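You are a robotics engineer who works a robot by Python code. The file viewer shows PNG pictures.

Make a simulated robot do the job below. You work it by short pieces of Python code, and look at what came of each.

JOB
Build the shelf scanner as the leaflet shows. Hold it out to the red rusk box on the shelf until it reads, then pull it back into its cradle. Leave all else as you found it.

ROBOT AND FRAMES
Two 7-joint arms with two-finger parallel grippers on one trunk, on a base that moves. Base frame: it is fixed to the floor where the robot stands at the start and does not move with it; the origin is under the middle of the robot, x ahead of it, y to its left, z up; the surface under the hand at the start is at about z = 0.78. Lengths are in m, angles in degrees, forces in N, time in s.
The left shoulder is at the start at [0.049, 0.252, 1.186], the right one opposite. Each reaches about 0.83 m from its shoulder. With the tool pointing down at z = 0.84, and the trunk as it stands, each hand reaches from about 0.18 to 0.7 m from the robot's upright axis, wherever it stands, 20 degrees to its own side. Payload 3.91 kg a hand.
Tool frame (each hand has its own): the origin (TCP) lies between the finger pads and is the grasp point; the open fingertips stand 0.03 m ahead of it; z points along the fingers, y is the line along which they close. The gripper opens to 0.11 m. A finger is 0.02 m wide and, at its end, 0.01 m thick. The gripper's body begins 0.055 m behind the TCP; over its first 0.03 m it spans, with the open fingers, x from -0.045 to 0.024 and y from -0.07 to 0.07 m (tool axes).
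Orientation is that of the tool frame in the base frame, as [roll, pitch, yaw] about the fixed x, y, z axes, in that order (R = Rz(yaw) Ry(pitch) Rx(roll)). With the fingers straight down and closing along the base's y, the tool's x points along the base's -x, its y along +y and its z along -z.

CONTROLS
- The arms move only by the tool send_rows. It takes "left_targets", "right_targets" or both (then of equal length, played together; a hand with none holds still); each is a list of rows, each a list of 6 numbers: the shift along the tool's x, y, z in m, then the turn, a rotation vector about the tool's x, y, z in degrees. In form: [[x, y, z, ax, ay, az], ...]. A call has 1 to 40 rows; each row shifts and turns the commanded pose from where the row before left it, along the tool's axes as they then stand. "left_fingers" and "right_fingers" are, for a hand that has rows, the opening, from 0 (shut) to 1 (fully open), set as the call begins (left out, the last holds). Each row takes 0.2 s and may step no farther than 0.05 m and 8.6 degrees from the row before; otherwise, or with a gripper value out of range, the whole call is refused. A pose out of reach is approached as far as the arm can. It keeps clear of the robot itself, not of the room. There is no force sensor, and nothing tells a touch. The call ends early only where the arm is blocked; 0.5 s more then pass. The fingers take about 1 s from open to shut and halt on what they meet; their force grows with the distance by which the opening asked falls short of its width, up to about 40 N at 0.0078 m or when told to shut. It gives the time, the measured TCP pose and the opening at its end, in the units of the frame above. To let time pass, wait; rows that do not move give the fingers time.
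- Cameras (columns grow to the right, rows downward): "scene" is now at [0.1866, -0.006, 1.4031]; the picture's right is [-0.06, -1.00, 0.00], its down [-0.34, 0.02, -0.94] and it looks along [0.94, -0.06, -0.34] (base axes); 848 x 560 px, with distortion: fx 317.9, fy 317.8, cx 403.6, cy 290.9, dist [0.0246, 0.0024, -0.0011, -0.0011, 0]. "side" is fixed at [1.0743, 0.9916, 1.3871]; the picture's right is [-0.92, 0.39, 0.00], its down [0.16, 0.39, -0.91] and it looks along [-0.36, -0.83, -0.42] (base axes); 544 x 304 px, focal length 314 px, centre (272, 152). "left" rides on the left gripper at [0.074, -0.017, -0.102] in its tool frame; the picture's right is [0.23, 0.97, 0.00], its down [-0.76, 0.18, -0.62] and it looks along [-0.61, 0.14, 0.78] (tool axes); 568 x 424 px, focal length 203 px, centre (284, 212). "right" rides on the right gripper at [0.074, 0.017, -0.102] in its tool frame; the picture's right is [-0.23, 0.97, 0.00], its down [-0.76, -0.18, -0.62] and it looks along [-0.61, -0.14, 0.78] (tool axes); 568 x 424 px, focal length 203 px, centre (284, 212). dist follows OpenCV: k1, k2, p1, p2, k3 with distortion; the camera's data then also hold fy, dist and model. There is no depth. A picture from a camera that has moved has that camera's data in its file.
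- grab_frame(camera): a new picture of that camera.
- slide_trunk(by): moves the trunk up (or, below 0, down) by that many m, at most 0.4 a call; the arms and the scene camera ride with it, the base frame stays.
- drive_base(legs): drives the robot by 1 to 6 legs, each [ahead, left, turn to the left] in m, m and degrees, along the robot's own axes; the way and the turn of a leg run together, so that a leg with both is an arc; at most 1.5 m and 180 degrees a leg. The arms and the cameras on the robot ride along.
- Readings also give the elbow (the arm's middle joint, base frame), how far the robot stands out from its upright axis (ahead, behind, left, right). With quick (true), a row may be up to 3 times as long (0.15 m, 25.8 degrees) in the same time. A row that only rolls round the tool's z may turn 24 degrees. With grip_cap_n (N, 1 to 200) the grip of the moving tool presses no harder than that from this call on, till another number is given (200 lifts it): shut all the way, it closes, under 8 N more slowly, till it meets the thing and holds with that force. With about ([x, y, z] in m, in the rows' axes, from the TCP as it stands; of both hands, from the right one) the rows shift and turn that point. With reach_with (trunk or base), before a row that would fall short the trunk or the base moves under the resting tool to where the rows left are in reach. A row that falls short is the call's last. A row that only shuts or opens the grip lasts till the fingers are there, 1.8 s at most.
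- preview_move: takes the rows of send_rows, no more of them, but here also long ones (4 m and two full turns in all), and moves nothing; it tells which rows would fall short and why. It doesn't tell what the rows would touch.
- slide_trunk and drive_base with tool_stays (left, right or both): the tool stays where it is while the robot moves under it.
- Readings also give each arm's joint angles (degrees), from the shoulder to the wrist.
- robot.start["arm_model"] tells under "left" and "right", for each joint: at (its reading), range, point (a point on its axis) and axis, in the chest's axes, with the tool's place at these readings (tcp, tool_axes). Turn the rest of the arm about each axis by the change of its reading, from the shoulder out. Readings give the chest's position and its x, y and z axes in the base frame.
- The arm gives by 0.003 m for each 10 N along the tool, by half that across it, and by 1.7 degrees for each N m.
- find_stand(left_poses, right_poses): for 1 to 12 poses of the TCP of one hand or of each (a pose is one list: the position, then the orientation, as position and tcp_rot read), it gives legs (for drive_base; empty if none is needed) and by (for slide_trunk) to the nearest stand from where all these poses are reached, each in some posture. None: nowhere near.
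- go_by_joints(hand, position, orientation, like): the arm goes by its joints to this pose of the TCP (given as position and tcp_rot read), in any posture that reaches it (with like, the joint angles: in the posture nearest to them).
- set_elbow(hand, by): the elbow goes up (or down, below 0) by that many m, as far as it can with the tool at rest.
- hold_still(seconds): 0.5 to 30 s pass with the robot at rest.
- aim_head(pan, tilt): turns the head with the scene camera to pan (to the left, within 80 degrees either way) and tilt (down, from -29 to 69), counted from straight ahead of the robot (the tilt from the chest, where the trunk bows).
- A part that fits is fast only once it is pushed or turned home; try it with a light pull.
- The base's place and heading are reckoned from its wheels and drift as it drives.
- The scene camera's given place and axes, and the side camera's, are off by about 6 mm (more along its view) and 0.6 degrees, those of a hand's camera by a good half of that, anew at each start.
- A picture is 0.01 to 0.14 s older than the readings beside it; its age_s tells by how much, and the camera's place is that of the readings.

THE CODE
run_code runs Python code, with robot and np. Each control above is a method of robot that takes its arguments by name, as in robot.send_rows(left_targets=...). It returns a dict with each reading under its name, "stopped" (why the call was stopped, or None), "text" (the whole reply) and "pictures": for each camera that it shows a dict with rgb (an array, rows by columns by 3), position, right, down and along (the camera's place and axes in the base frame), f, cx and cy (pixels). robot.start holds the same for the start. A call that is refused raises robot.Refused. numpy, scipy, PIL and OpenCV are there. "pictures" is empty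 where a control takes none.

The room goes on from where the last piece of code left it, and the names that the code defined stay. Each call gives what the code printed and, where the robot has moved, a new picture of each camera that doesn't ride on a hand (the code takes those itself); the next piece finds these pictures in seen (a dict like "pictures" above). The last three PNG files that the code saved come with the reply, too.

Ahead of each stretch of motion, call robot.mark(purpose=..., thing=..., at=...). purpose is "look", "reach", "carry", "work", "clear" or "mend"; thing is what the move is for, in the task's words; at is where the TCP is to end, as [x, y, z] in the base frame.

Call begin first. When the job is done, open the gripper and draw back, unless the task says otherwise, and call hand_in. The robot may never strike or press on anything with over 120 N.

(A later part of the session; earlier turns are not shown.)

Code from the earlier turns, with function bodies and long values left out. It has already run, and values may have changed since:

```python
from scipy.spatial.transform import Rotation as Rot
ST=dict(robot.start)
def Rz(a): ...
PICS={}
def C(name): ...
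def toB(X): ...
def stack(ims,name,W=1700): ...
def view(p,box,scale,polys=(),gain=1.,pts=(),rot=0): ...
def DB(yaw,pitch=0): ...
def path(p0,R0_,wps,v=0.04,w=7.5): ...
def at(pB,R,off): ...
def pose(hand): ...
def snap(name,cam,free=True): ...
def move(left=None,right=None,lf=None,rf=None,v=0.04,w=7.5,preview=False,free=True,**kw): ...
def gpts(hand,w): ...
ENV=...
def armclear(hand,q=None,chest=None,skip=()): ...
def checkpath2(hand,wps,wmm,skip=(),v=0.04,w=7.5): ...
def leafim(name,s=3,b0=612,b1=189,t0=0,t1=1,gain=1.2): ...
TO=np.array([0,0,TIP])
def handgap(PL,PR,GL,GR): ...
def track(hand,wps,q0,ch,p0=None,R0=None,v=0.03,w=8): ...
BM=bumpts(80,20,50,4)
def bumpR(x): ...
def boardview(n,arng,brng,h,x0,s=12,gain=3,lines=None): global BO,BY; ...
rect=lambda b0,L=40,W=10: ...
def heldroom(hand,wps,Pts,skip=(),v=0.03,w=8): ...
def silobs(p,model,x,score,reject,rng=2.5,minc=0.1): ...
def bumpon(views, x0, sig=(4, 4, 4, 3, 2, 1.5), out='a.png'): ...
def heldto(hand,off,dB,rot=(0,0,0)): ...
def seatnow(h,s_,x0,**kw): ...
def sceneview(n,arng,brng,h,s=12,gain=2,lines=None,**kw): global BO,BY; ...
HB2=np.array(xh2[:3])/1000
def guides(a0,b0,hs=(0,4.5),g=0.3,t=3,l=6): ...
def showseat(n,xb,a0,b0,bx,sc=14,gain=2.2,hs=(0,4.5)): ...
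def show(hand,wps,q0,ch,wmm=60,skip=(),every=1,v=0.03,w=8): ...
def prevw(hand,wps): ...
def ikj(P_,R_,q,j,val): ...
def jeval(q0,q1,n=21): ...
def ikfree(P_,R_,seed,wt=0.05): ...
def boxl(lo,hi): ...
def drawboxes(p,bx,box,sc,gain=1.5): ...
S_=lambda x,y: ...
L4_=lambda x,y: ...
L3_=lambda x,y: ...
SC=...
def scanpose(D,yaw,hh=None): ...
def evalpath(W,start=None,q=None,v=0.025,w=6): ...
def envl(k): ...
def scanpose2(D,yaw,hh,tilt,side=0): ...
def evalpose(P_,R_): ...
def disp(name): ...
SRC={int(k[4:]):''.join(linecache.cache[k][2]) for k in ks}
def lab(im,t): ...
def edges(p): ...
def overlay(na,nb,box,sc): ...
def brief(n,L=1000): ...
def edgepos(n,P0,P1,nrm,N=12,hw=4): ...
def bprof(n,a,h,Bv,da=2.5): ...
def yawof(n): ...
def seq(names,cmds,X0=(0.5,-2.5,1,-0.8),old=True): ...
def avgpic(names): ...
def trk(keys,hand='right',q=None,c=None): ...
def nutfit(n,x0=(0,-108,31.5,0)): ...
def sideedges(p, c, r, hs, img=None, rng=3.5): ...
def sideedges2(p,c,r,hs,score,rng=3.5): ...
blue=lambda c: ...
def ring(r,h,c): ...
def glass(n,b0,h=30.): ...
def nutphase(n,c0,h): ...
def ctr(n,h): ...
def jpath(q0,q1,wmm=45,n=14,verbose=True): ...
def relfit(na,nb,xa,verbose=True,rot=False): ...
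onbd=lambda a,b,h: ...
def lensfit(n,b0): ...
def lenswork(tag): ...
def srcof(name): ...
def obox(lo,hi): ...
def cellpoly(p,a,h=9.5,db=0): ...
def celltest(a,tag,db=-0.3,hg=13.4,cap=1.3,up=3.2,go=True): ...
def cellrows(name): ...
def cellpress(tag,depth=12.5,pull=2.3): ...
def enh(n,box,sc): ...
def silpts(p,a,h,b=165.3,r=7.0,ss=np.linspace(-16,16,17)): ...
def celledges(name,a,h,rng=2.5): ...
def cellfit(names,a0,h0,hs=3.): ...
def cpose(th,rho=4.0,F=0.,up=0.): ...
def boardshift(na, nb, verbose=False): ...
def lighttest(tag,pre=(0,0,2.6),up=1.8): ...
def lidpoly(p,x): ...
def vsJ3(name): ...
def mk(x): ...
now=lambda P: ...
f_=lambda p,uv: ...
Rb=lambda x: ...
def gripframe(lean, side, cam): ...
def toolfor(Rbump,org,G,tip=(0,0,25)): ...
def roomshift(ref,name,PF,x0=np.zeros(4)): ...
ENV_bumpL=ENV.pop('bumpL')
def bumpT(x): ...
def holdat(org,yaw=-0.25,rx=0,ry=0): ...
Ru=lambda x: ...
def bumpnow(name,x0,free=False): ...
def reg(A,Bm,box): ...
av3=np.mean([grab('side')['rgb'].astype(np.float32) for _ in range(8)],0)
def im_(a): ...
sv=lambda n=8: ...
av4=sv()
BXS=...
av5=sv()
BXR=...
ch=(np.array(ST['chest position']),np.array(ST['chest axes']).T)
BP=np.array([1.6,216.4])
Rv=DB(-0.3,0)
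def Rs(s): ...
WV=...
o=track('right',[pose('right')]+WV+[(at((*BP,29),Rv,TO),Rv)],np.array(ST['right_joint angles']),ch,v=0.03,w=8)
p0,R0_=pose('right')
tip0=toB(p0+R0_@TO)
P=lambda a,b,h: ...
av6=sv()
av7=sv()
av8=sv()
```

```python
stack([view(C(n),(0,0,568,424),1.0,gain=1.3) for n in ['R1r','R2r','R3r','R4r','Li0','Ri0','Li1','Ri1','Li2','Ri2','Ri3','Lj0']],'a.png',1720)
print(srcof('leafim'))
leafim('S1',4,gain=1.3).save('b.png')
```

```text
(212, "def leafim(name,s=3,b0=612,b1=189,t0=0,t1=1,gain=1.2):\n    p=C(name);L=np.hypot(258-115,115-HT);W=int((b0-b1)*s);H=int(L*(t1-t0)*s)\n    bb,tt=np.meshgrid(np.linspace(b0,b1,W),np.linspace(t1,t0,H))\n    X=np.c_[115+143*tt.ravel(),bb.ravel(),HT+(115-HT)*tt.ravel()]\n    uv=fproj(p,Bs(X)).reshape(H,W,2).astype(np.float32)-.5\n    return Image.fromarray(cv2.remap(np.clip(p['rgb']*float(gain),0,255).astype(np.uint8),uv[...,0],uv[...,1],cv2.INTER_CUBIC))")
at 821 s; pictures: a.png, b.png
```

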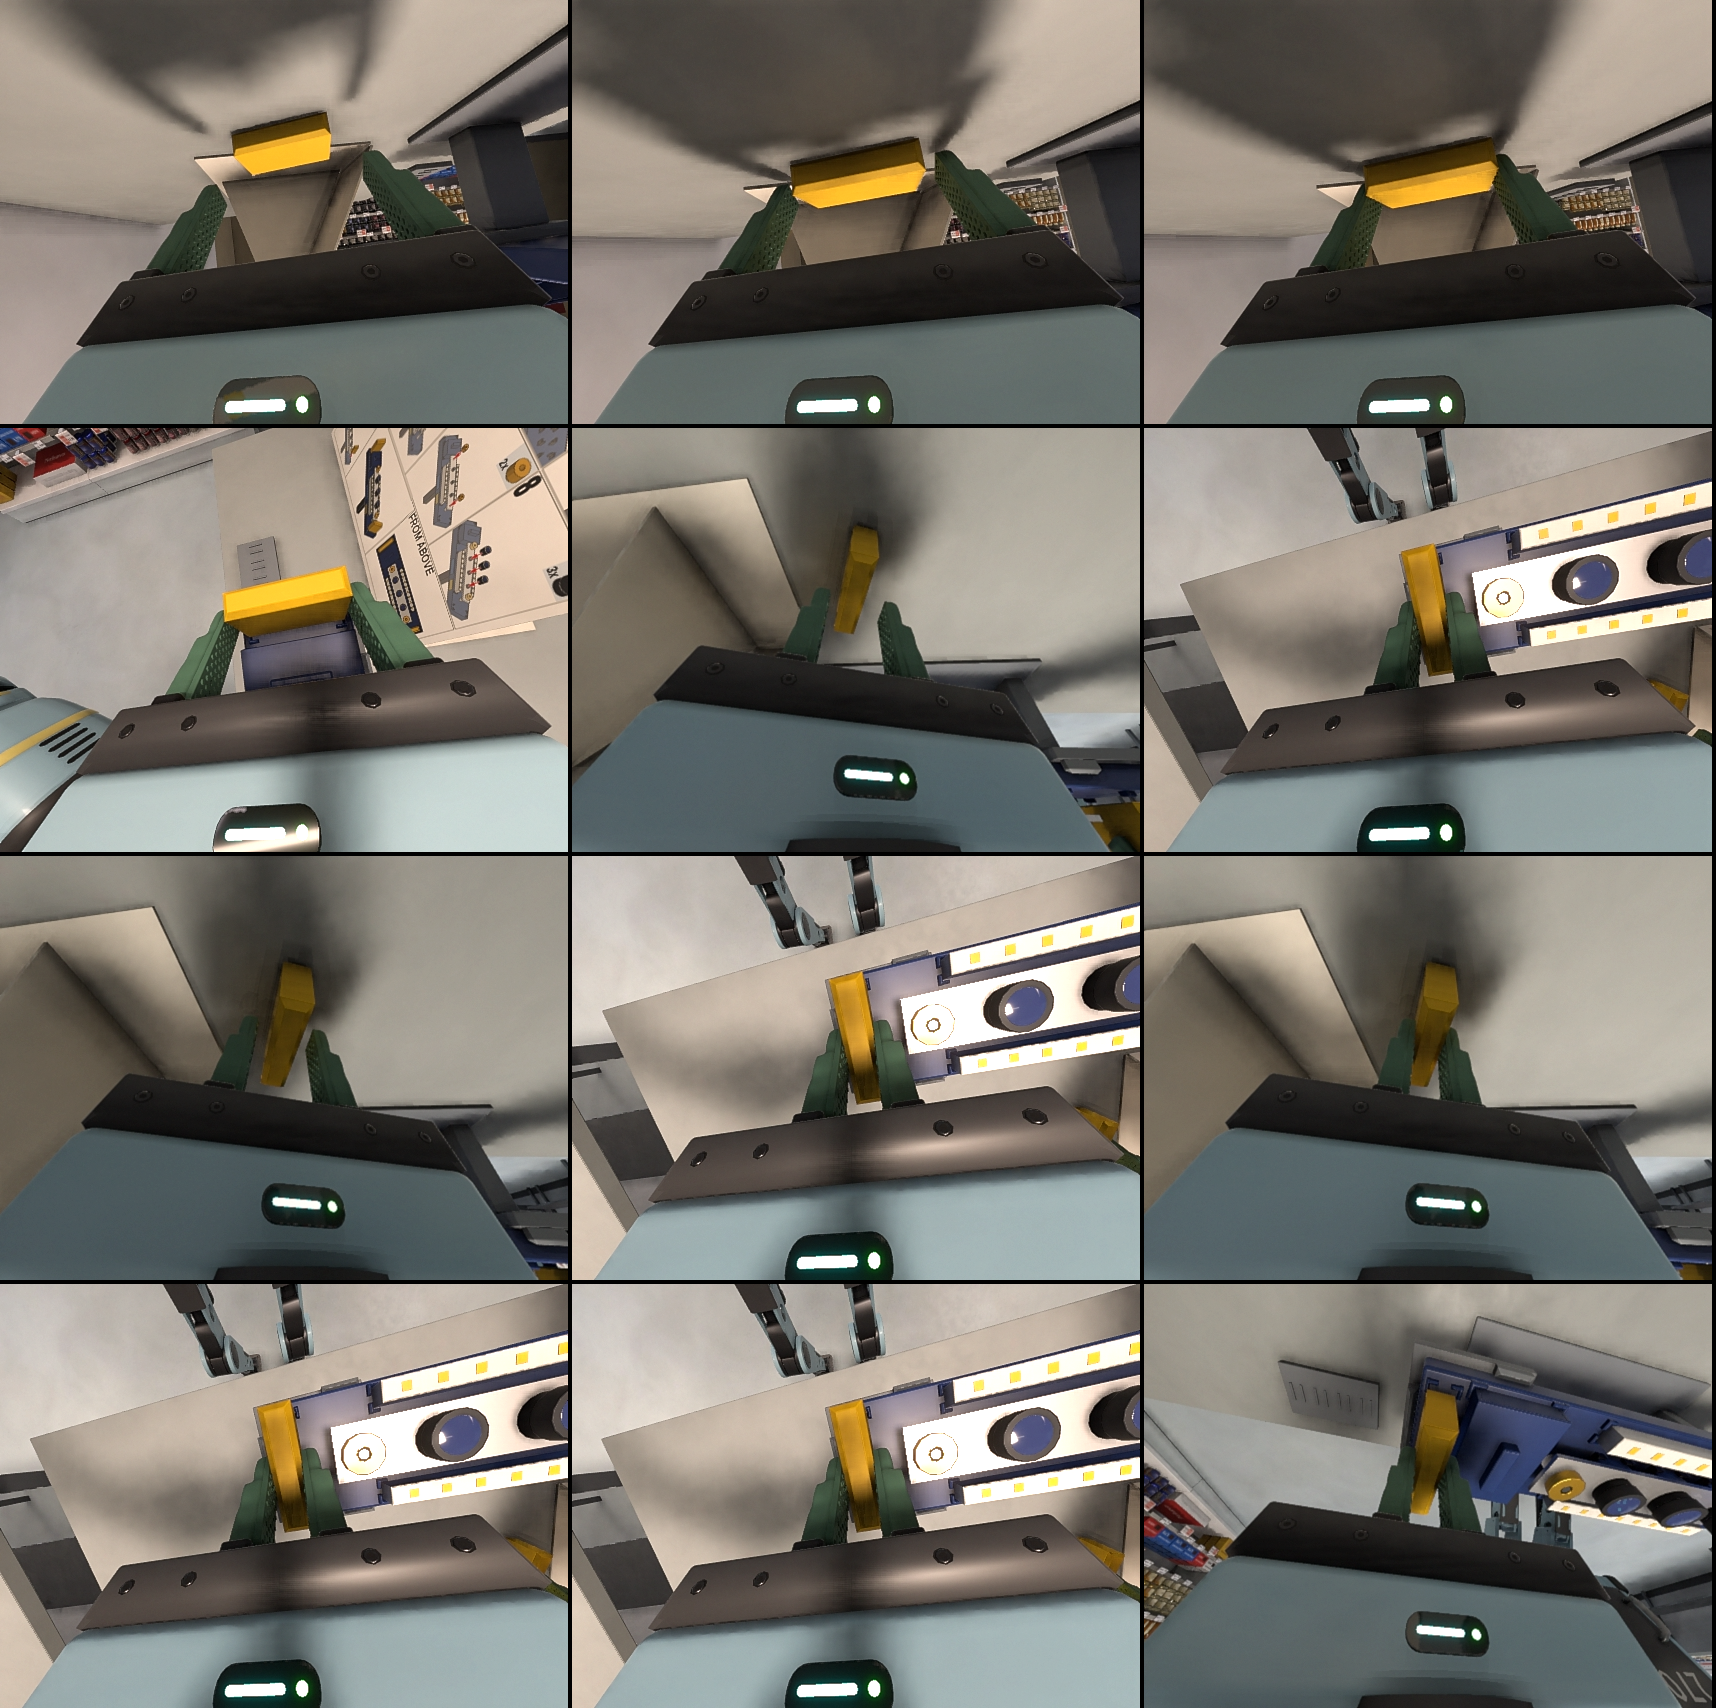

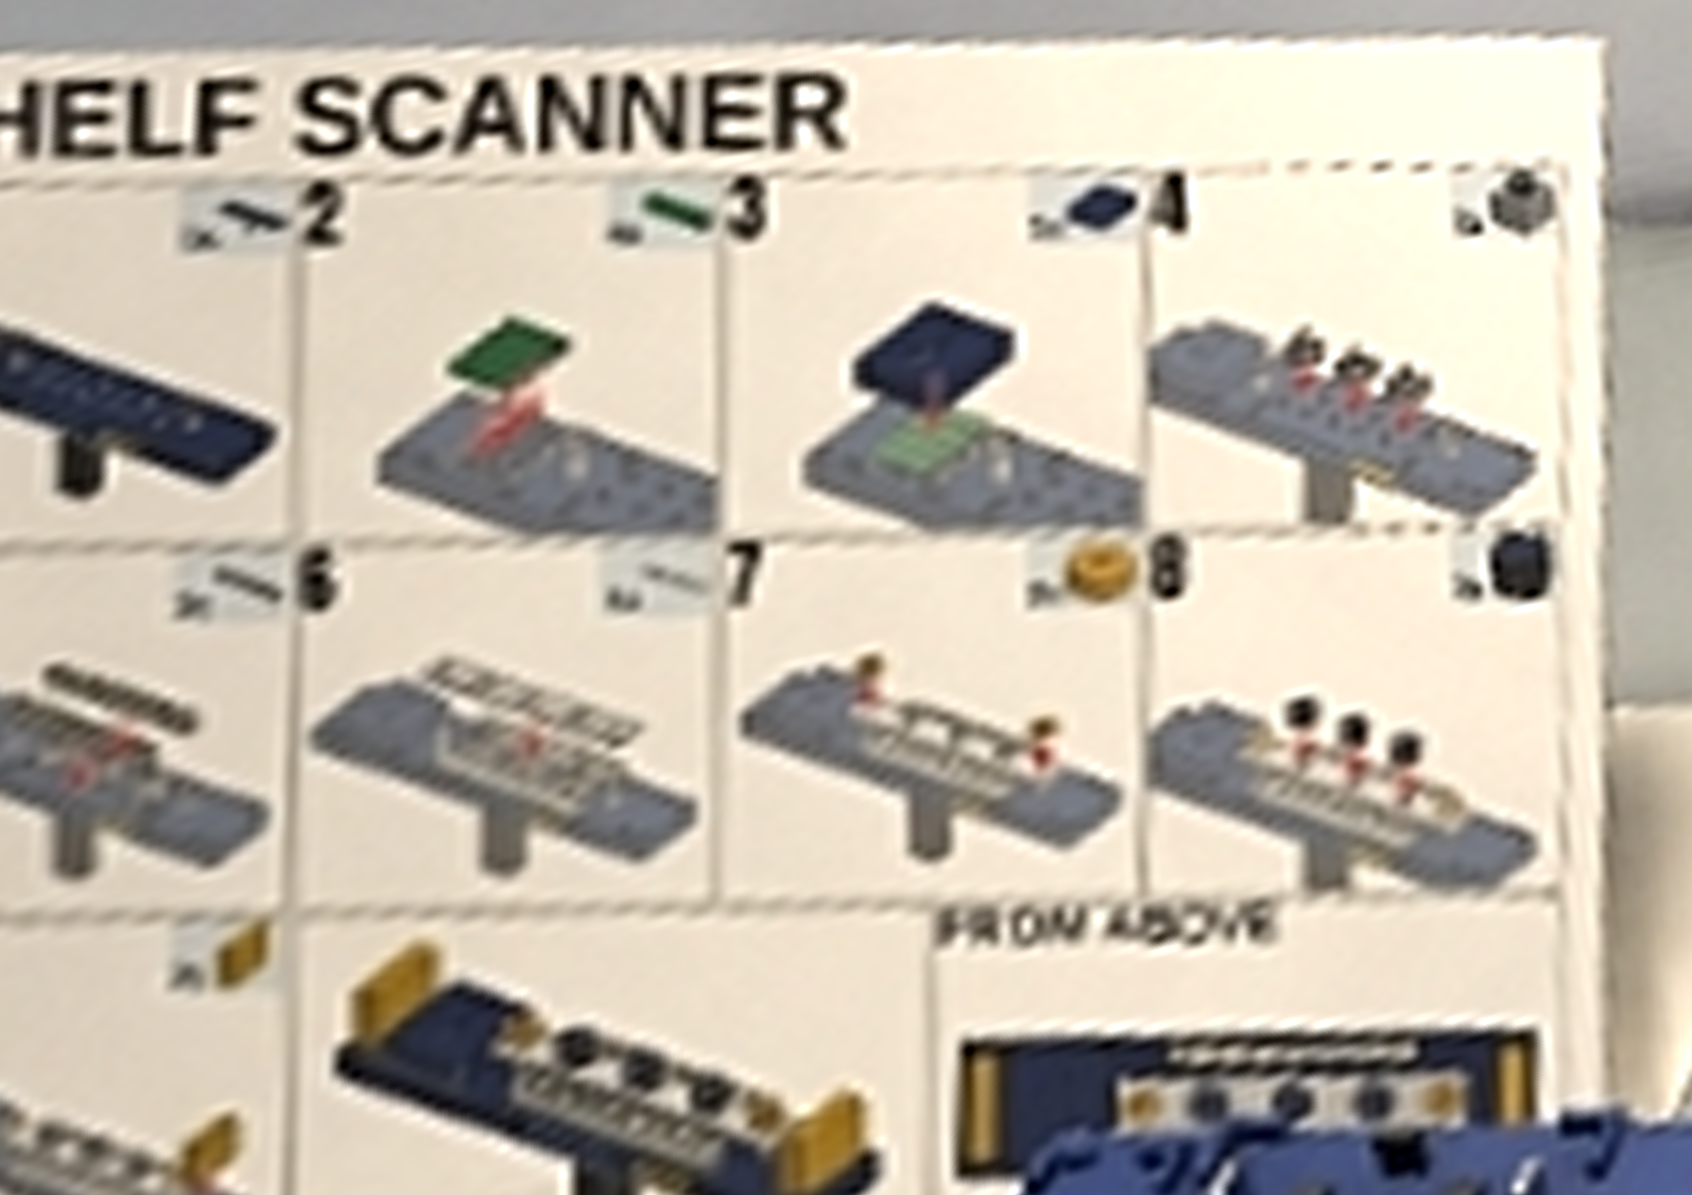

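```python
stack([view(C('R1r'),(220,100,345,190),6.8,gain=1.3),view(C('R2r'),(208,125,368,220),5.3,gain=1.3),view(C('R1l'),(0,0,568,424),1.5,gain=1.3),view(C('R0l'),(0,0,568,424),1.5,gain=1.3),view(C('Li0'),(245,85,325,215),5,gain=2.2),view(C('Li1'),(245,95,325,240),4.5,gain=2.2),view(C('Lj0'),(255,95,335,240),4.5,gain=1.6),view(C('J1r'),(325,70,405,225),4.2,gain=1.6)],'a.png',1720)
stack([view(C(n),(0,0,848,560),1.0,gain=1.2) for n in['Q0','R3','P1','Sh1']],'b.png',1720)
```

```text
at 821 s; pictures: a.png, b.png
```

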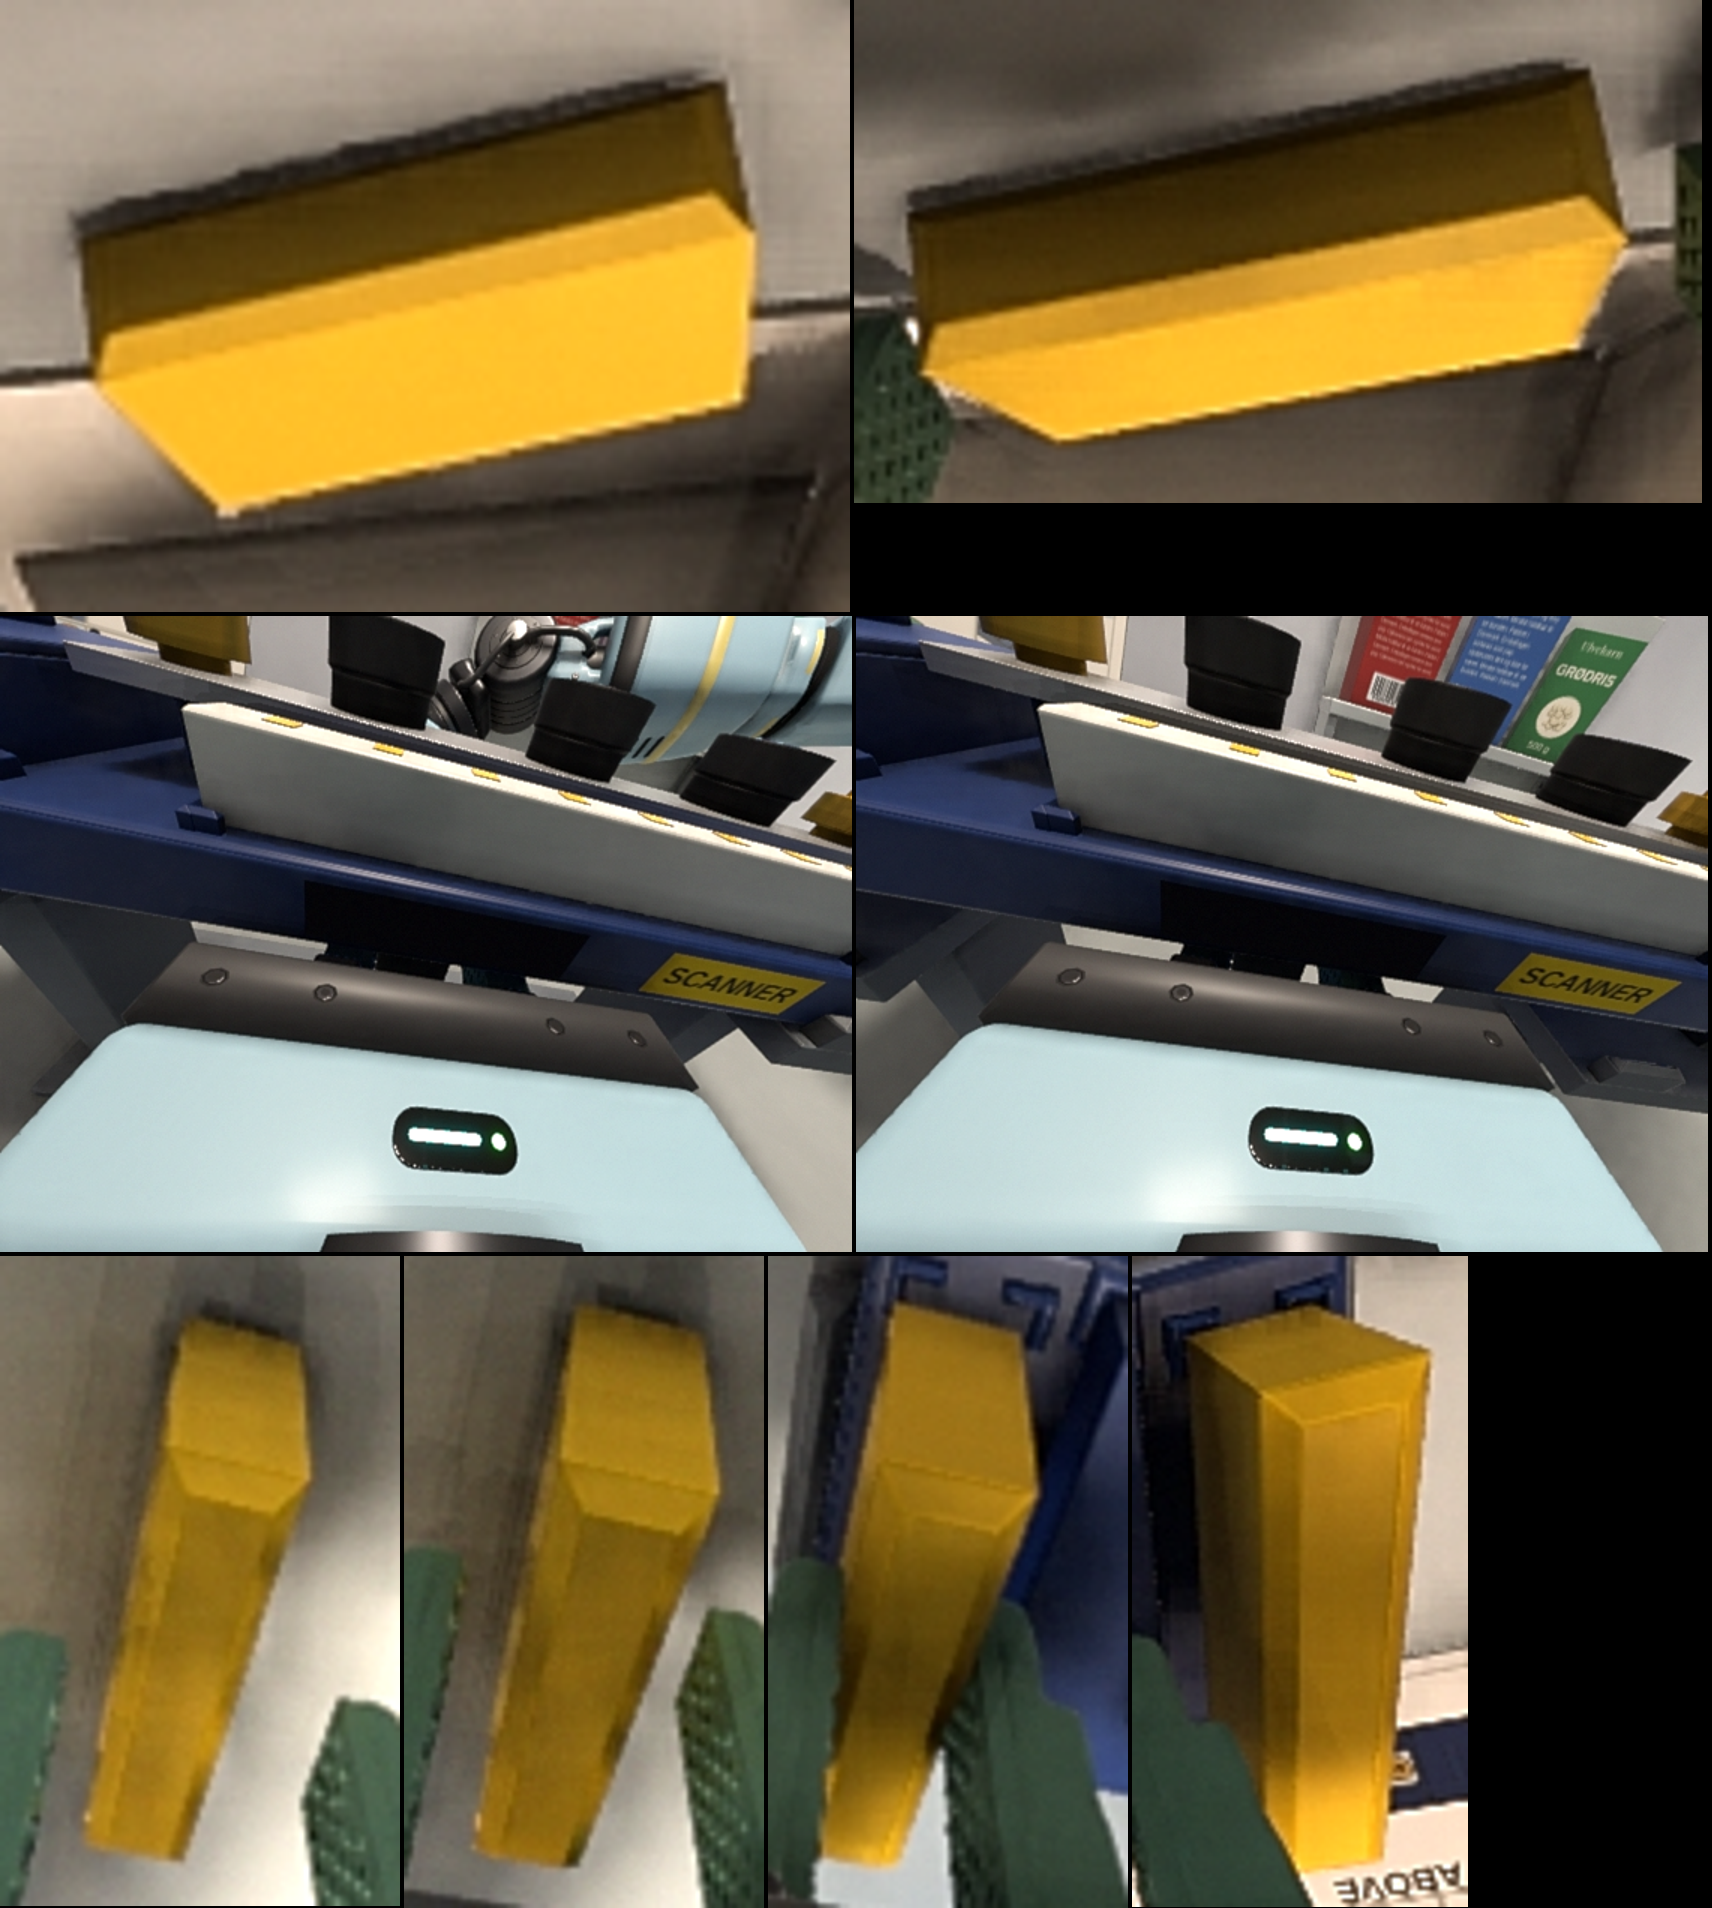

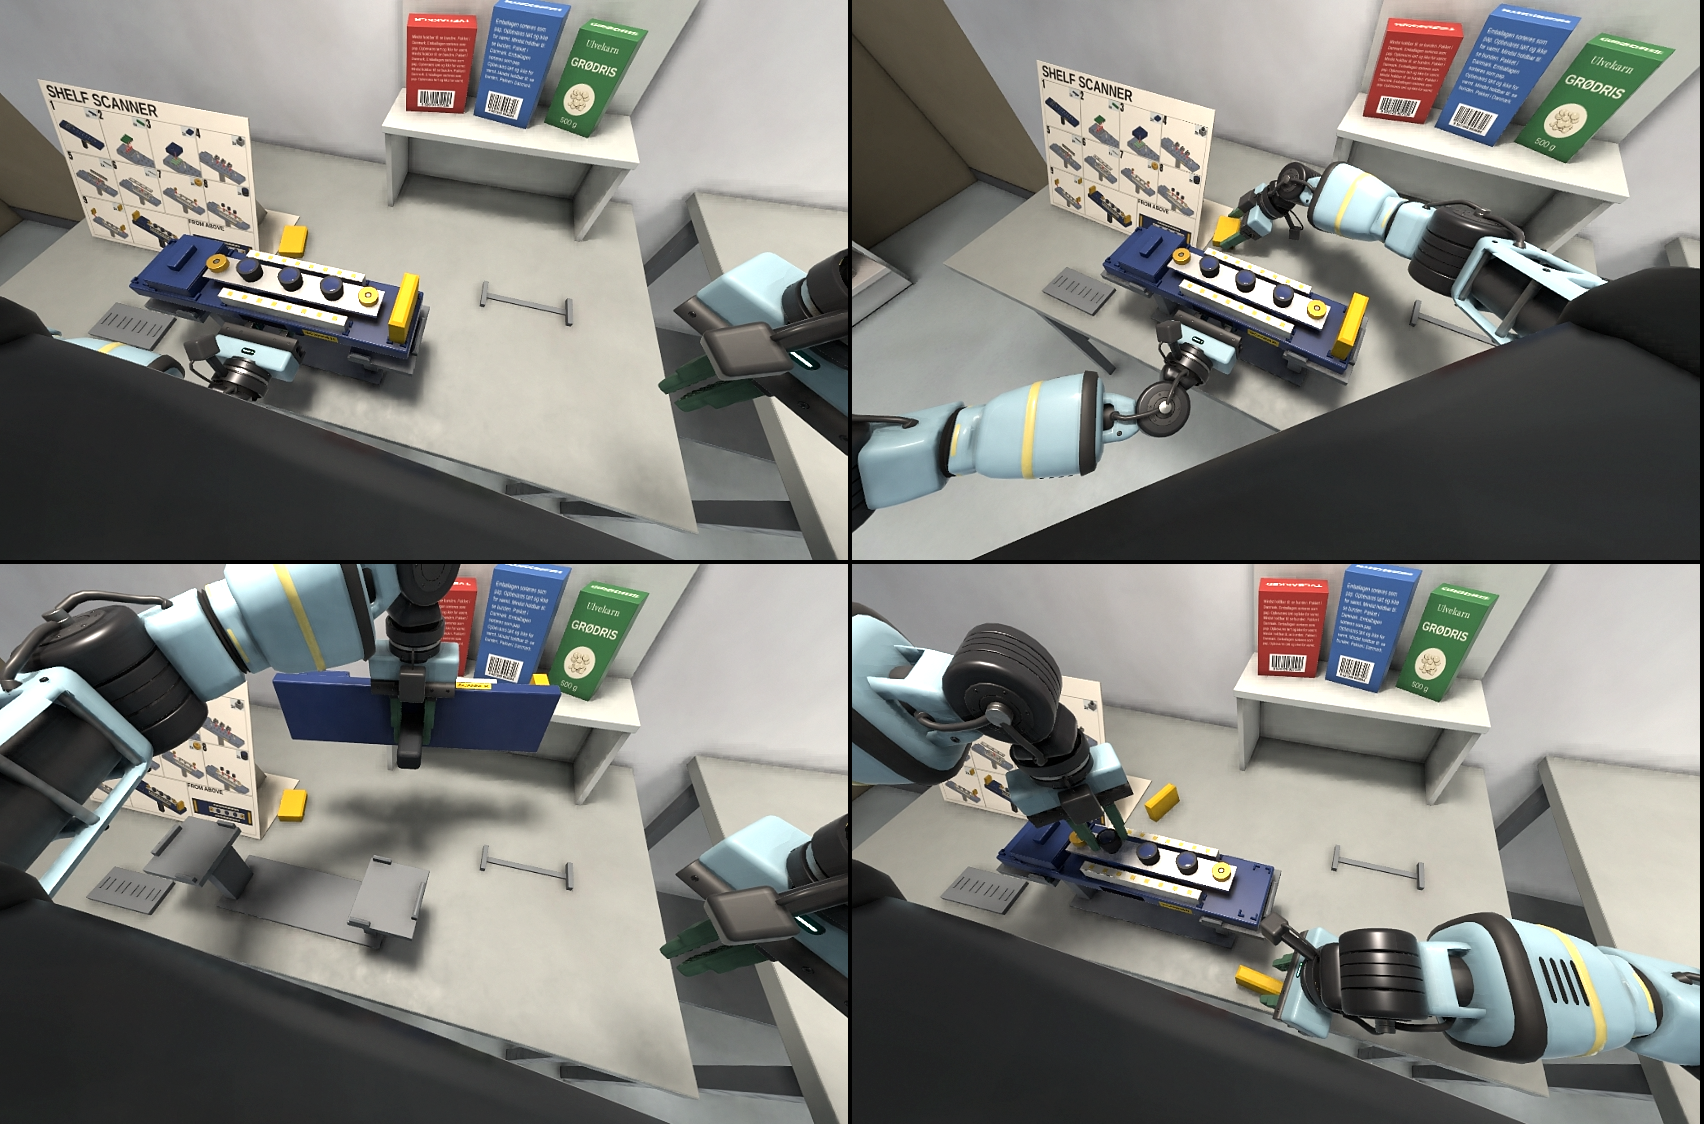

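```python
ims=[view(C('Q0'),(268,215,318,265),11,gain=1.0),view(C('P1'),(268,215,318,265),11,gain=1.0),view(C('Sh1'),(285,210,335,265),10,gain=1.0),view(C('Sh1'),(375,392,445,442),8,gain=1.0),view(C('Q0'),(380,265,430,350),7,gain=1.0),view(C('R10'),(475,290,525,365),7,gain=1.0),view(C('R3'),(350,205,400,255),11,gain=1.0),view(C('P1s'),(0,0,544,304),2,gain=1.0)]
stack(ims,'a.png',1720)
print(BM[:12],len(BM))
print([k for k in PICS if k.startswith('Rh') or k.startswith('Lh')])
stack([view(C(n),(0,0,568,424),1.0,gain=1.3) for n in ['Rh0','Rh1','Rh2','Rh3','P0l','P1l']],'b.png',1720)
```

```text
[[ 40.  10.   0.]
 [ 40. -10.   0.]
 [-40. -10.   0.]
 [-40.  10.   0.]
 [ 40.  10.  46.]
 [ 40. -10.  46.]
 [-40. -10.  46.]
 [-40.  10.  46.]
 [ 36.   6.  50.]
 [ 36.  -6.  50.]
 [-36.  -6.  50.]
 [-36.   6.  50.]] 12
['Lh1', 'Lh2', 'Lh3', 'Lh3b', 'Lh3old', 'Lh0', 'Rh0', 'Lh1x', 'Rh1', 'Lh2x', 'Rh2', 'Lh3x', 'Rh3', 'Lh4x', 'Lh5x', 'Lh6', 'Lh7a', 'Lh7b', 'Lh8a', 'Lh8b', 'Lh9', 'Lh10', 'Lh11']
at 821 s; pictures: a.png, b.png
```

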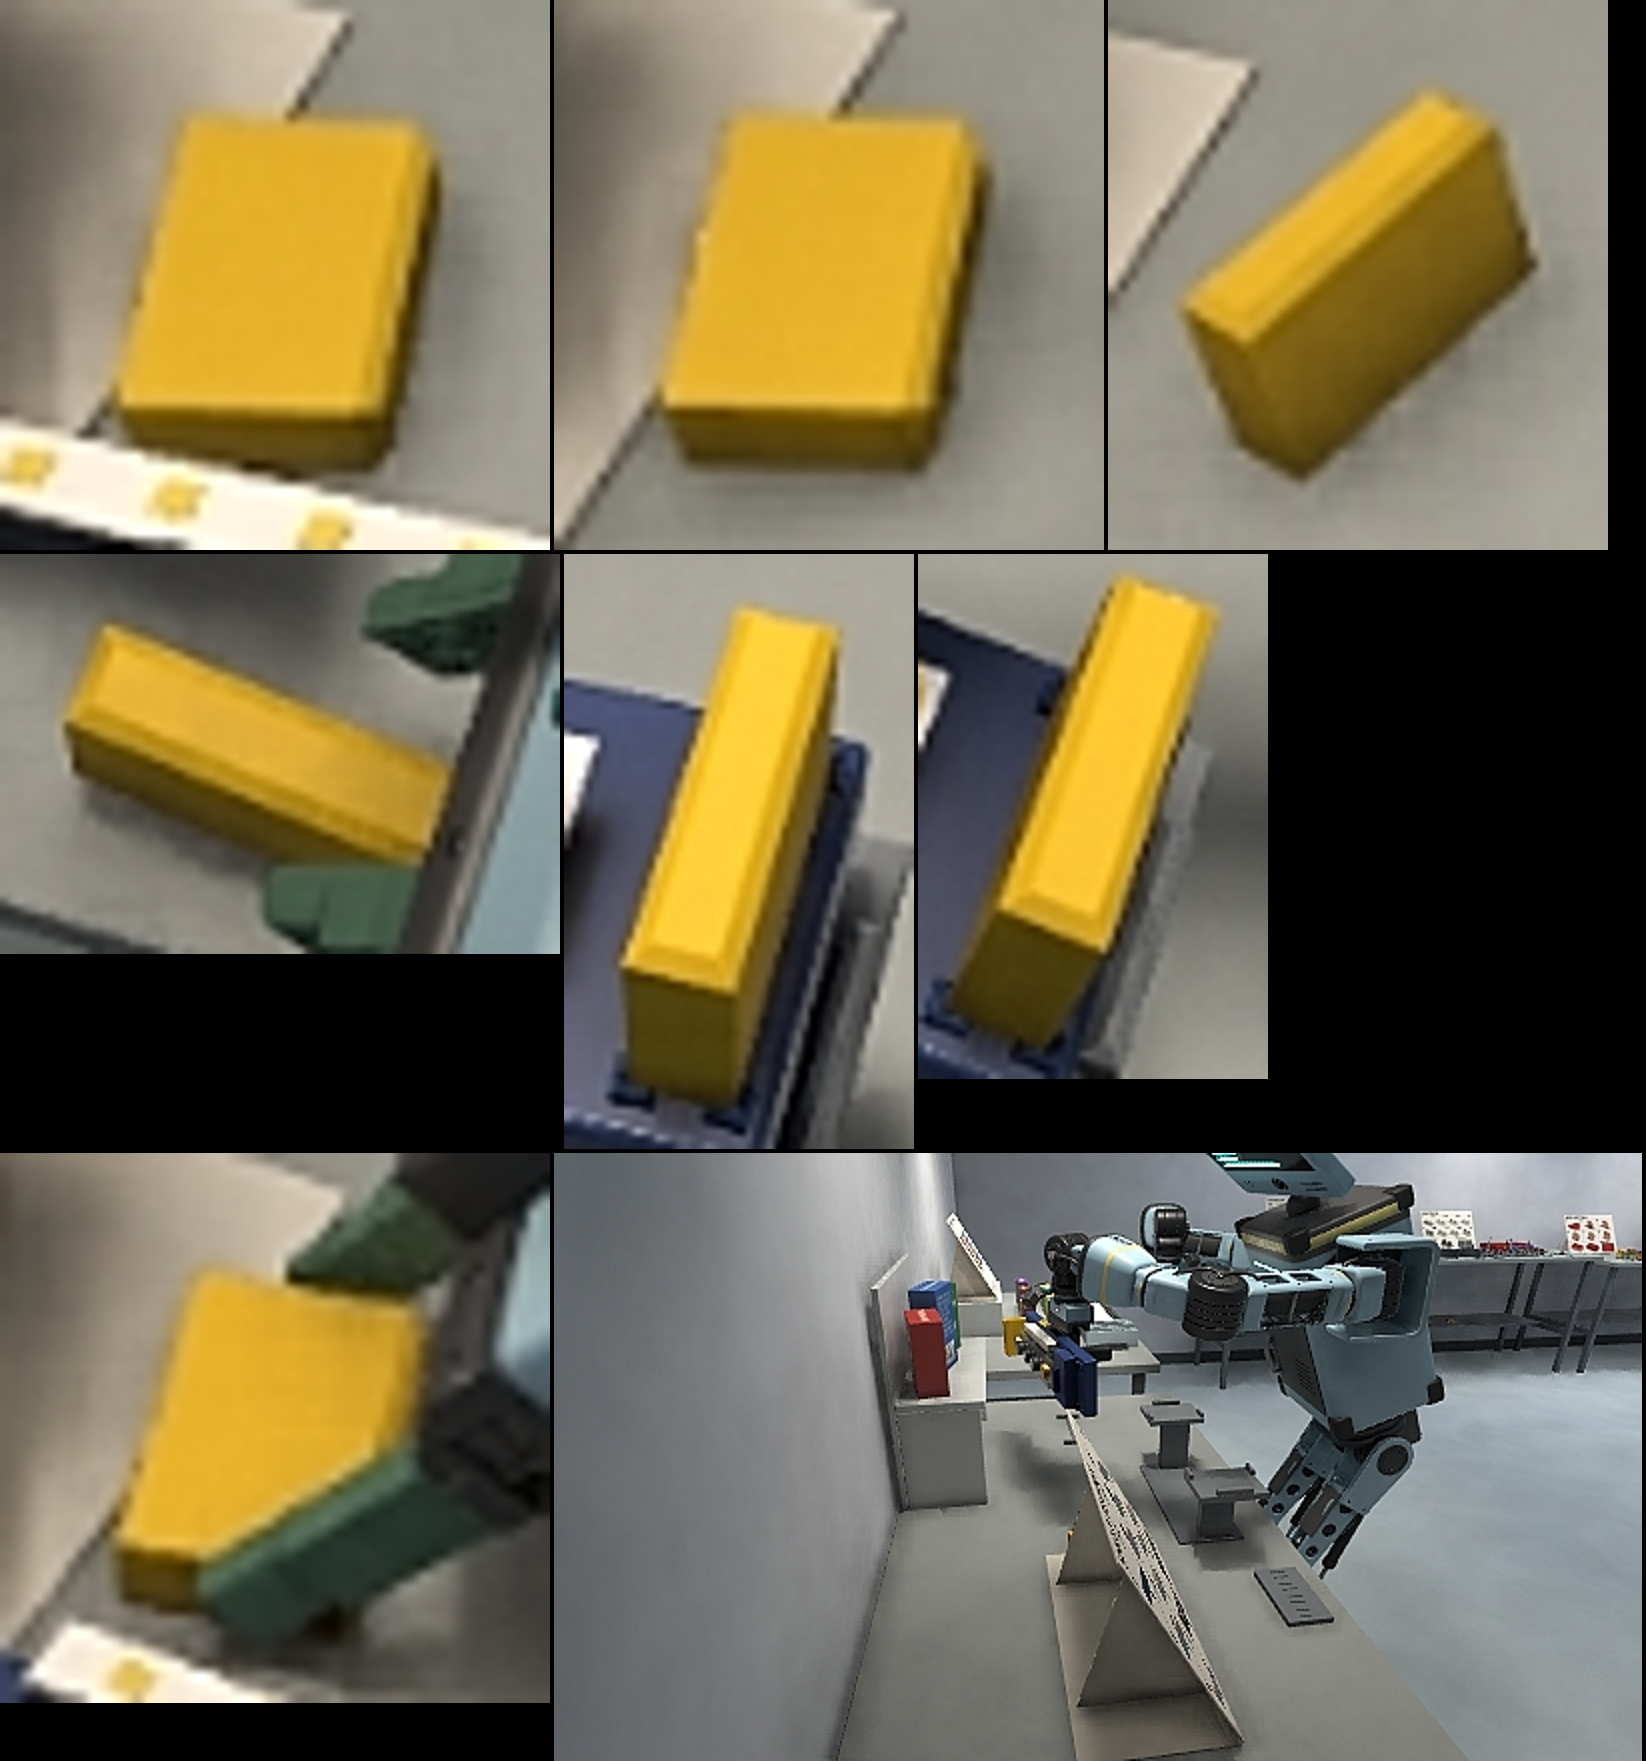

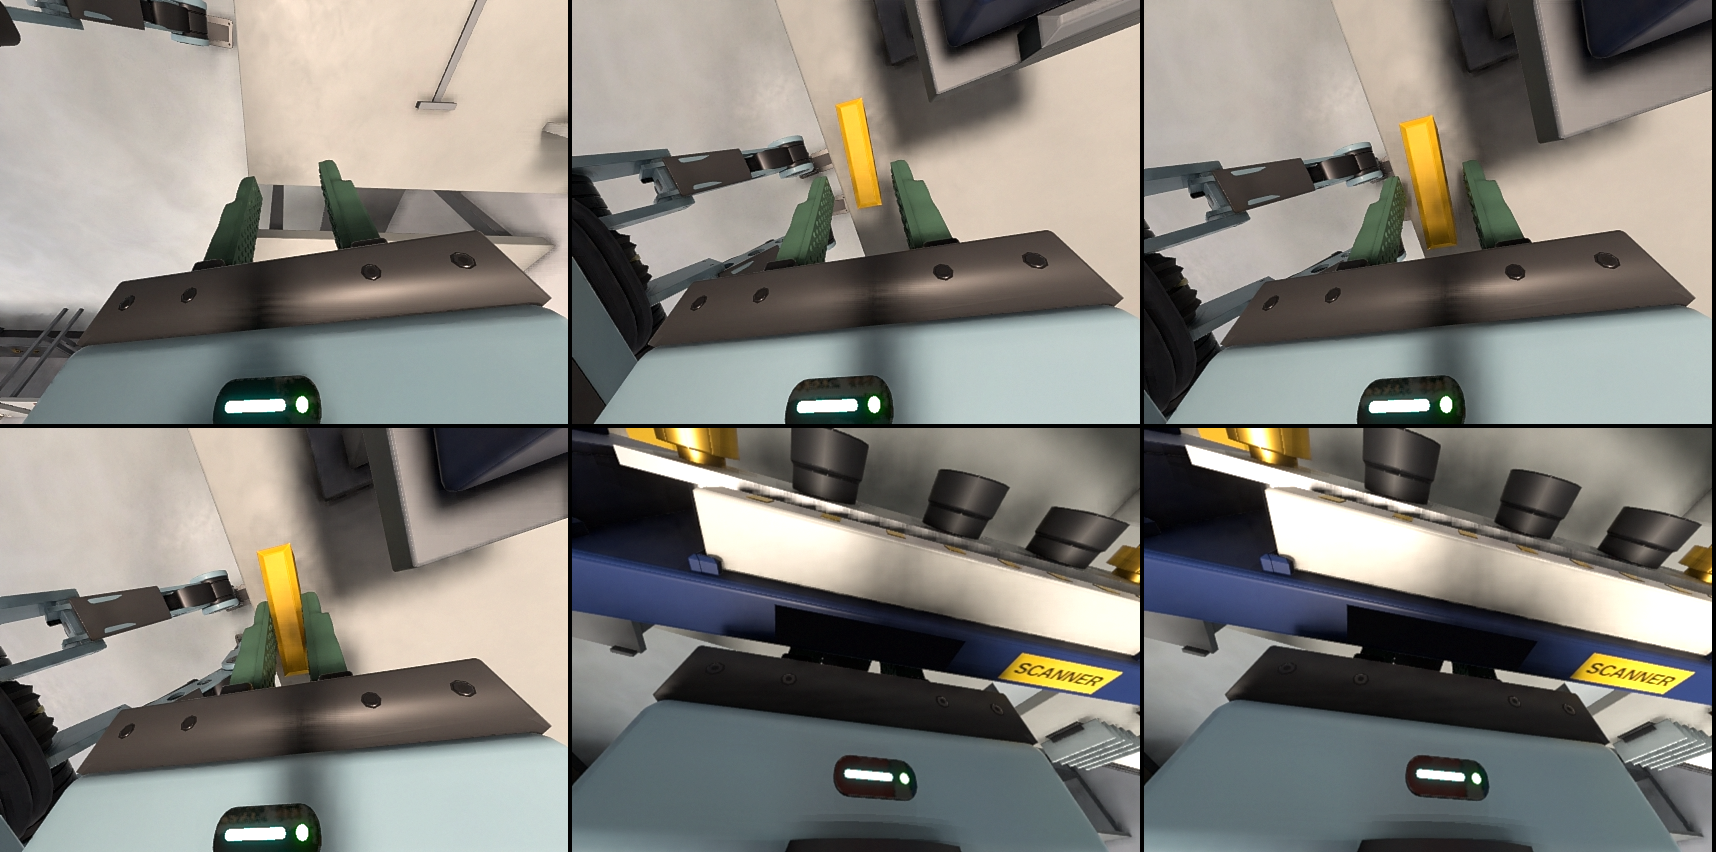

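```python
for a_,b_ in(('R5r','R6r'),('R6r','R7r'),('R7r','R8r'),('R8r','R9r'),('R9r','R11r'),('R11r','R13r'),('R13r','R14r'),('R9r','R14r')): print(a_,b_,[(nm,reg(C(a_)['rgb'],C(b_)['rgb'],bx)[0][:2].tolist()) for nm,bx in BXR])
for n in sorted(SRC):
    s=SRC[n]
    if 392<=n<=425 and ('nudge(' in s or 'grip(' in s or 'move(' in s):
        L=[l for l in s.split('\n') if any(k in l for k in('robot.mark','nudge(','grip(','move('))]
        print('##',n);print('\n'.join(l[:220] for l in L))
```

```text
, [0.51, -0.18])]
R6r R7r [('guide1', [0.0, 0.01]), ('guide2', [-0.0, 0.0]), ('bumper', [-0.0, -0.01]), ('rib', [0.0, 0.0]), ('rack', [0.0, 0.01])]
R7r R8r [('guide1', [-0.06, 0.09]), ('guide2', [0.06, 0.02]), ('bumper', [0.01, -0.02]), ('rib', [-0.14, 0.22]), ('rack', [-0.17, -0.12])]
R8r R9r [('guide1', [0.02, 0.08]), ('guide2', [0.0, 0.08]), ('bumper', [-0.01, -0.05]), ('rib', [-0.04, 0.01]), ('rack', [0.04, 0.17])]
R9r R11r [('guide1', [0.55, -0.26]), ('guide2', [0.25, -0.41]), ('bumper', [-0.0, -0.05]), ('rib', [-0.0, -0.81]), ('rack', [1.19, 0.48])]
R11r R13r [('guide1', [0.01, 0.29]), ('guide2', [0.02, 0.05]), ('bumper', [-0.01, -0.01]), ('rib', [-0.08, 0.7]), ('rack', [0.27, 0.37])]
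R13r R14r [('guide1', [-0.07, -0.38]), ('guide2', [0.08, -0.5]), ('bumper', [0.01, 0.02]), ('rib', [0.25, -0.89]), ('rack', [-0.77, -0.64])]
R9r R14r [('guide1', [0.5, -0.35]), ('guide2', [0.29, -0.54]), ('bumper', [-0.0, -0.03]), ('rib', [0.1, -0.99]), ('rack', [0.8, 0.28])]
## 393
nudge('right',(0,0,2.2),0.003,free=False);snap('J9c','right',False);cellrows('J9b');cellrows('J9c')
## 395
robot.mark(purpose='mend',thing='cell 2 (press it home)',at=at((10.9,165.3,15),R_,TO).tolist())
move(right=[(at((11.2,165.0,15.4),R_,TO),R_,0.003)],free=False);snap('K0a','right',False)
move(right=[(at((11.2,165.0,1.5),R_,TO),R_,0.004)],rf=0.0,grip_cap_n=200,free=False);snap('K0b','right',False)
move(right=[(at((11.2,165.0,13.9),R_,TO),R_,0.006)],free=False);snap('K0c','right',False)
## 396
nudge('right',(0,0,-1.6),0.003,free=False)
grip('right',0.485)
nudge('right',(0,0,2.0),0.003,free=False)
## 398
nudge('right',(0,0,-3.3),0.004,free=False)
robot.mark(purpose='mend',thing='cell 1 (light pull, to see whether it is fast)',at=at((c[0],c[1],14),R_,TO).tolist())
grip('right',0.495,grip_cap_n=200)
move(right=[(at((18,165.3,15.6),R_,TO),R_,0.008),(at((c[0]-0.3,165.3,14.3),R_,TO),R_,0.008)],free=False)
## 399
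nudge('right',(0,0,-2.8),0.004,free=False)
robot.mark(purpose='mend',thing='cell 3 (press it home)',at=at((c[0],c[1],14),R_,TO).tolist())
grip('right',0.495,grip_cap_n=200)
move(right=[(at((24,165.3,16),R_,TO),R_,0.008),(at((-3,165.3,16),R_,TO),R_,0.015),(at((c[0]-1.0,165.3,14.3),R_,TO),R_,0.008)],free=False)
    grip('right',0.0);snap(tag+'a','right',False)
    nudge('right',(0,0,-depth),0.0045,free=False);snap(tag+'b','right',False)
    nudge('right',(0,0,depth-1.5),0.006,free=False);snap(tag+'c','right',False)
    nudge('right',(0,0,z+pull),0.004,free=False);snap(tag+'d','right',False)
## 400
nudge('right',(0,0,-2.6),0.004,free=False)
robot.mark(purpose='mend',thing='cell 4 (press it home)',at=at((-30.5,164.5,14),R_,TO).tolist())
grip('right',0.495,grip_cap_n=200)
move(right=[(at((-12,164.8,16),R_,TO),R_,0.008),(at((-25,164.6,16),R_,TO),R_,0.015),(at((-30.6,164.6,14.5),R_,TO),R_,0.008)],free=False)
## 401
move(right=[(at((-29.6,165.3,14.5),R_,TO),R_,0.008)],rf=0.47,free=False)
## 406
robot.mark(purpose='mend',thing='cell 4 (press it home)',at=at((-29.3,165,13),R_,TO).tolist())
nudge('right',(0.3,0,-2.6),0.004,free=False)
grip('right',0.48)
nudge('right',(0,0,3.3),0.004,free=False)
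grip('right',0.0);snap('K5a','right',False)
nudge('right',(0,0,-9.5),0.0045,free=False);snap('K5b','right',False)
nudge('right',(0,0,6.0),0.006,free=False);snap('K5c','right',False)
grip('right',0.475);snap('K5d','right',False)
## 407
    if pre is not None: nudge('right',pre,0.004,free=False)
    grip('right',0.0,grip_cap_n=1.3);snap(tag+'a','right',False)
    nudge('right',(0,0,up),0.004,free=False);snap(tag+'b','right',False)
## 408
grip('right',0.495,grip_cap_n=200);snap('K6c','right',False);print(boardshift('K6b','K6c'));cellrows('K6c')
## 409
robot.mark(purpose='mend',thing='cell 3 (press it home)',at=at((-9.6,165,14),R_,TO).tolist())
move(right=[(at((-16,165.0,15),R_,TO),R_,0.01),(at((-9.8,164.9,13.2),R_,TO),R_,0.008),(at((-9.8,164.9,14.7),R_,TO),R_,0.008)],free=False)
## 410
    nudge('right',(0,0,0.7),0.004,free=False);snap('K7c%d'%i,'right',False);x=boardshift('K7a','K7c%d'%i);print('pull %.1f'%(2.5+0.7*i),x);cellrows('K7c%d'%i)
## 411
robot.mark(purpose='mend',thing='cell 4 (light pull, to see whether it is fast)',at=at((-29.5,165,15),R_,TO).tolist())
r=move(right=[(at((-12,165.0,21),R_,TO),R_,0.005),(at((-20,165.0,21),R_,TO),R_,0.004)],rf=0.495,grip_cap_n=200,free=False)
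r=move(right=[(at((-28,164.9,18),R_,TO),R_,0.008),(at((-29.8,164.9,14.9),R_,TO),R_,0.005)],free=False)
    nudge('right',(0,0,0.6),0.004,free=False);snap('K8c%d'%i,'right',False);x=boardshift('K8a','K8c%d'%i);print('pull %.1f'%(2.8+0.6*i),x);cellrows('K8c%d'%i)
## 412
robot.mark(purpose='mend',thing='cell 4 (press it home)',at=at((-29.5,165,14),R_,TO).tolist())
move(right=[(at((-29.5,164.9,15.0),R_,TO),R_,0.004)],rf=0.0,grip_cap_n=200,free=False)
nudge('right',(0,0,-9.5),0.0045,free=False);snap('K9b','right',False);cellrows('K9b')
nudge('right',(0,0,8.0),0.006,free=False);snap('K9c','right',False);cellrows('K9c')
grip('right',0.478);snap('K9d','right',False);cellrows('K9d')
nudge('right',(0,0,1.2),0.004,free=False)
grip('right',0.449,grip_cap_n=1.3);snap('K9e','right',False);cellrows('K9e')
## 413
    nudge('right',(0,0,0.6 if i else 1.0),0.004,free=False);snap('K9f%d'%i,'right',False);x=boardshift('K9e','K9f%d'%i);print('pull %.1f'%(1.0+0.6*i),x);cellrows('K9f%d'%i)
## 414
robot.mark(purpose='mend',thing='cell 4 (press it home)',at=at((-29.5,165,14),R_,TO).tolist())
move(right=[(at((-29.6,165.0,15.3),R_,TO),R_,0.004)],rf=0.0,grip_cap_n=200,free=False)
nudge('right',(0,0,-9.0),0.0045,free=False);snap('K10b','right',False);cellrows('K10b')
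nudge('right',(0,0,7.0),0.006,free=False)
grip('right',0.49);snap('K10d','right',False);cellrows('K10d');disp('K10l')
    if 84<=n<=165 and ('robot.mark' in s or 'nudge(' in s or 'grip(' in s or 'seat(' in s):
        L=[l for l in s.split('\n') if any(k in l for k in('robot.mark','nudge(','grip(','move(','seat(','letgo(','press('))]
## 415
    if 146<=n<=300 and any(k in s for k in('robot.mark','nudge(','grip(','turn(','stroke(')):
        L=[l.strip() for l in s.split('\n') if any(k in l for k in('robot.mark','nudge(','grip(','turn(','stroke','seat(','letgo(','press('))]
        L=[re.sub(r"robot.mark\(purpose='(\w+)',thing='([^']+)'.*",r'<\1 \2>',l) for l in L]
## 418
robot.mark(purpose='mend',thing='cell 3 (press it home)',at=at((-9.6,165,14),R_,TO).tolist())
move(right=[(at((-27,164.9,16.2),R_,TO),R_,0.005),(at((-14,164.9,16.2),R_,TO),R_,0.012),(at((-9.3,164.9,14.9),R_,TO),R_,0.005)],rf=0.5,free=False)
grip('right',0.0);snap('K11a','right',False);cellrows('K11a')
nudge('right',(0,0,-9.0),0.0045,free=False);snap('K11b','right',False);cellrows('K11b')
nudge('right',(0,0,7.0),0.006,free=False)
grip('right',0.49);snap('K11d','right',False);cellrows('K11d');disp('K11l')
## 419
robot.mark(purpose='mend',thing='battery lid (fetch it)',at=at((178,74.2,-122.3),R_,TO).tolist())
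r=move(right=[(at((-9.3,164.9,24),R_,TO),R_,0.008),(at((-6,164.9,48),R_,TO),R_,0.02)],free=False)
r=move(right=wr,rf=0.24)
## 420
r=move(right=[(at((177.6,76.0,-121.8),R_,TO),R_,0.008)])
grip('right',0.0);snap('K14','right',False)
robot.mark(purpose='mend',thing='battery lid (put it back)',at=at((1.0,165.0,25.6),R_,TO).tolist())
r=move(right=wr)
## 422
r=nudge('right',(0.5,-0.1,-14.5),0.005)
    r=nudge('right',(-0.6*off[0],-0.6*off[1],-off[2]-10.5),0.004,free=False);snap('K17','right',False);vsJ3('K17')
## 423
r=move(right=[(p0+d(-0.3,-0.7,-2),R_,0.002),(p0+d(-0.3,-0.7,-17.0),R_,0.004)],free=False) if callable(d) else None
## 424
nudge('right',(0,0,-2.5),0.004,free=False);snap('K18','right',False);vsJ3('K18')
nudge('right',(0,0,10.3),0.006,free=False)
robot.mark(purpose='clear',thing='battery lid',at=at((1.4,164,50),R_,TO).tolist())
grip('right',0.33);snap('K19','right',False);disp('K19l')
    if any(k in s for k in('robot.mark','drive_base','go_by_joints')): print('####',n);print(s[:1500])
## 425
robot.mark(purpose='mend',thing='nut (try whether it is tight)',at=at((*nl,29.5),Rn_,TO).tolist())
r=move(right=wr,w=8.2)
at 821 s; pictures: none, as the robot has not moved
```

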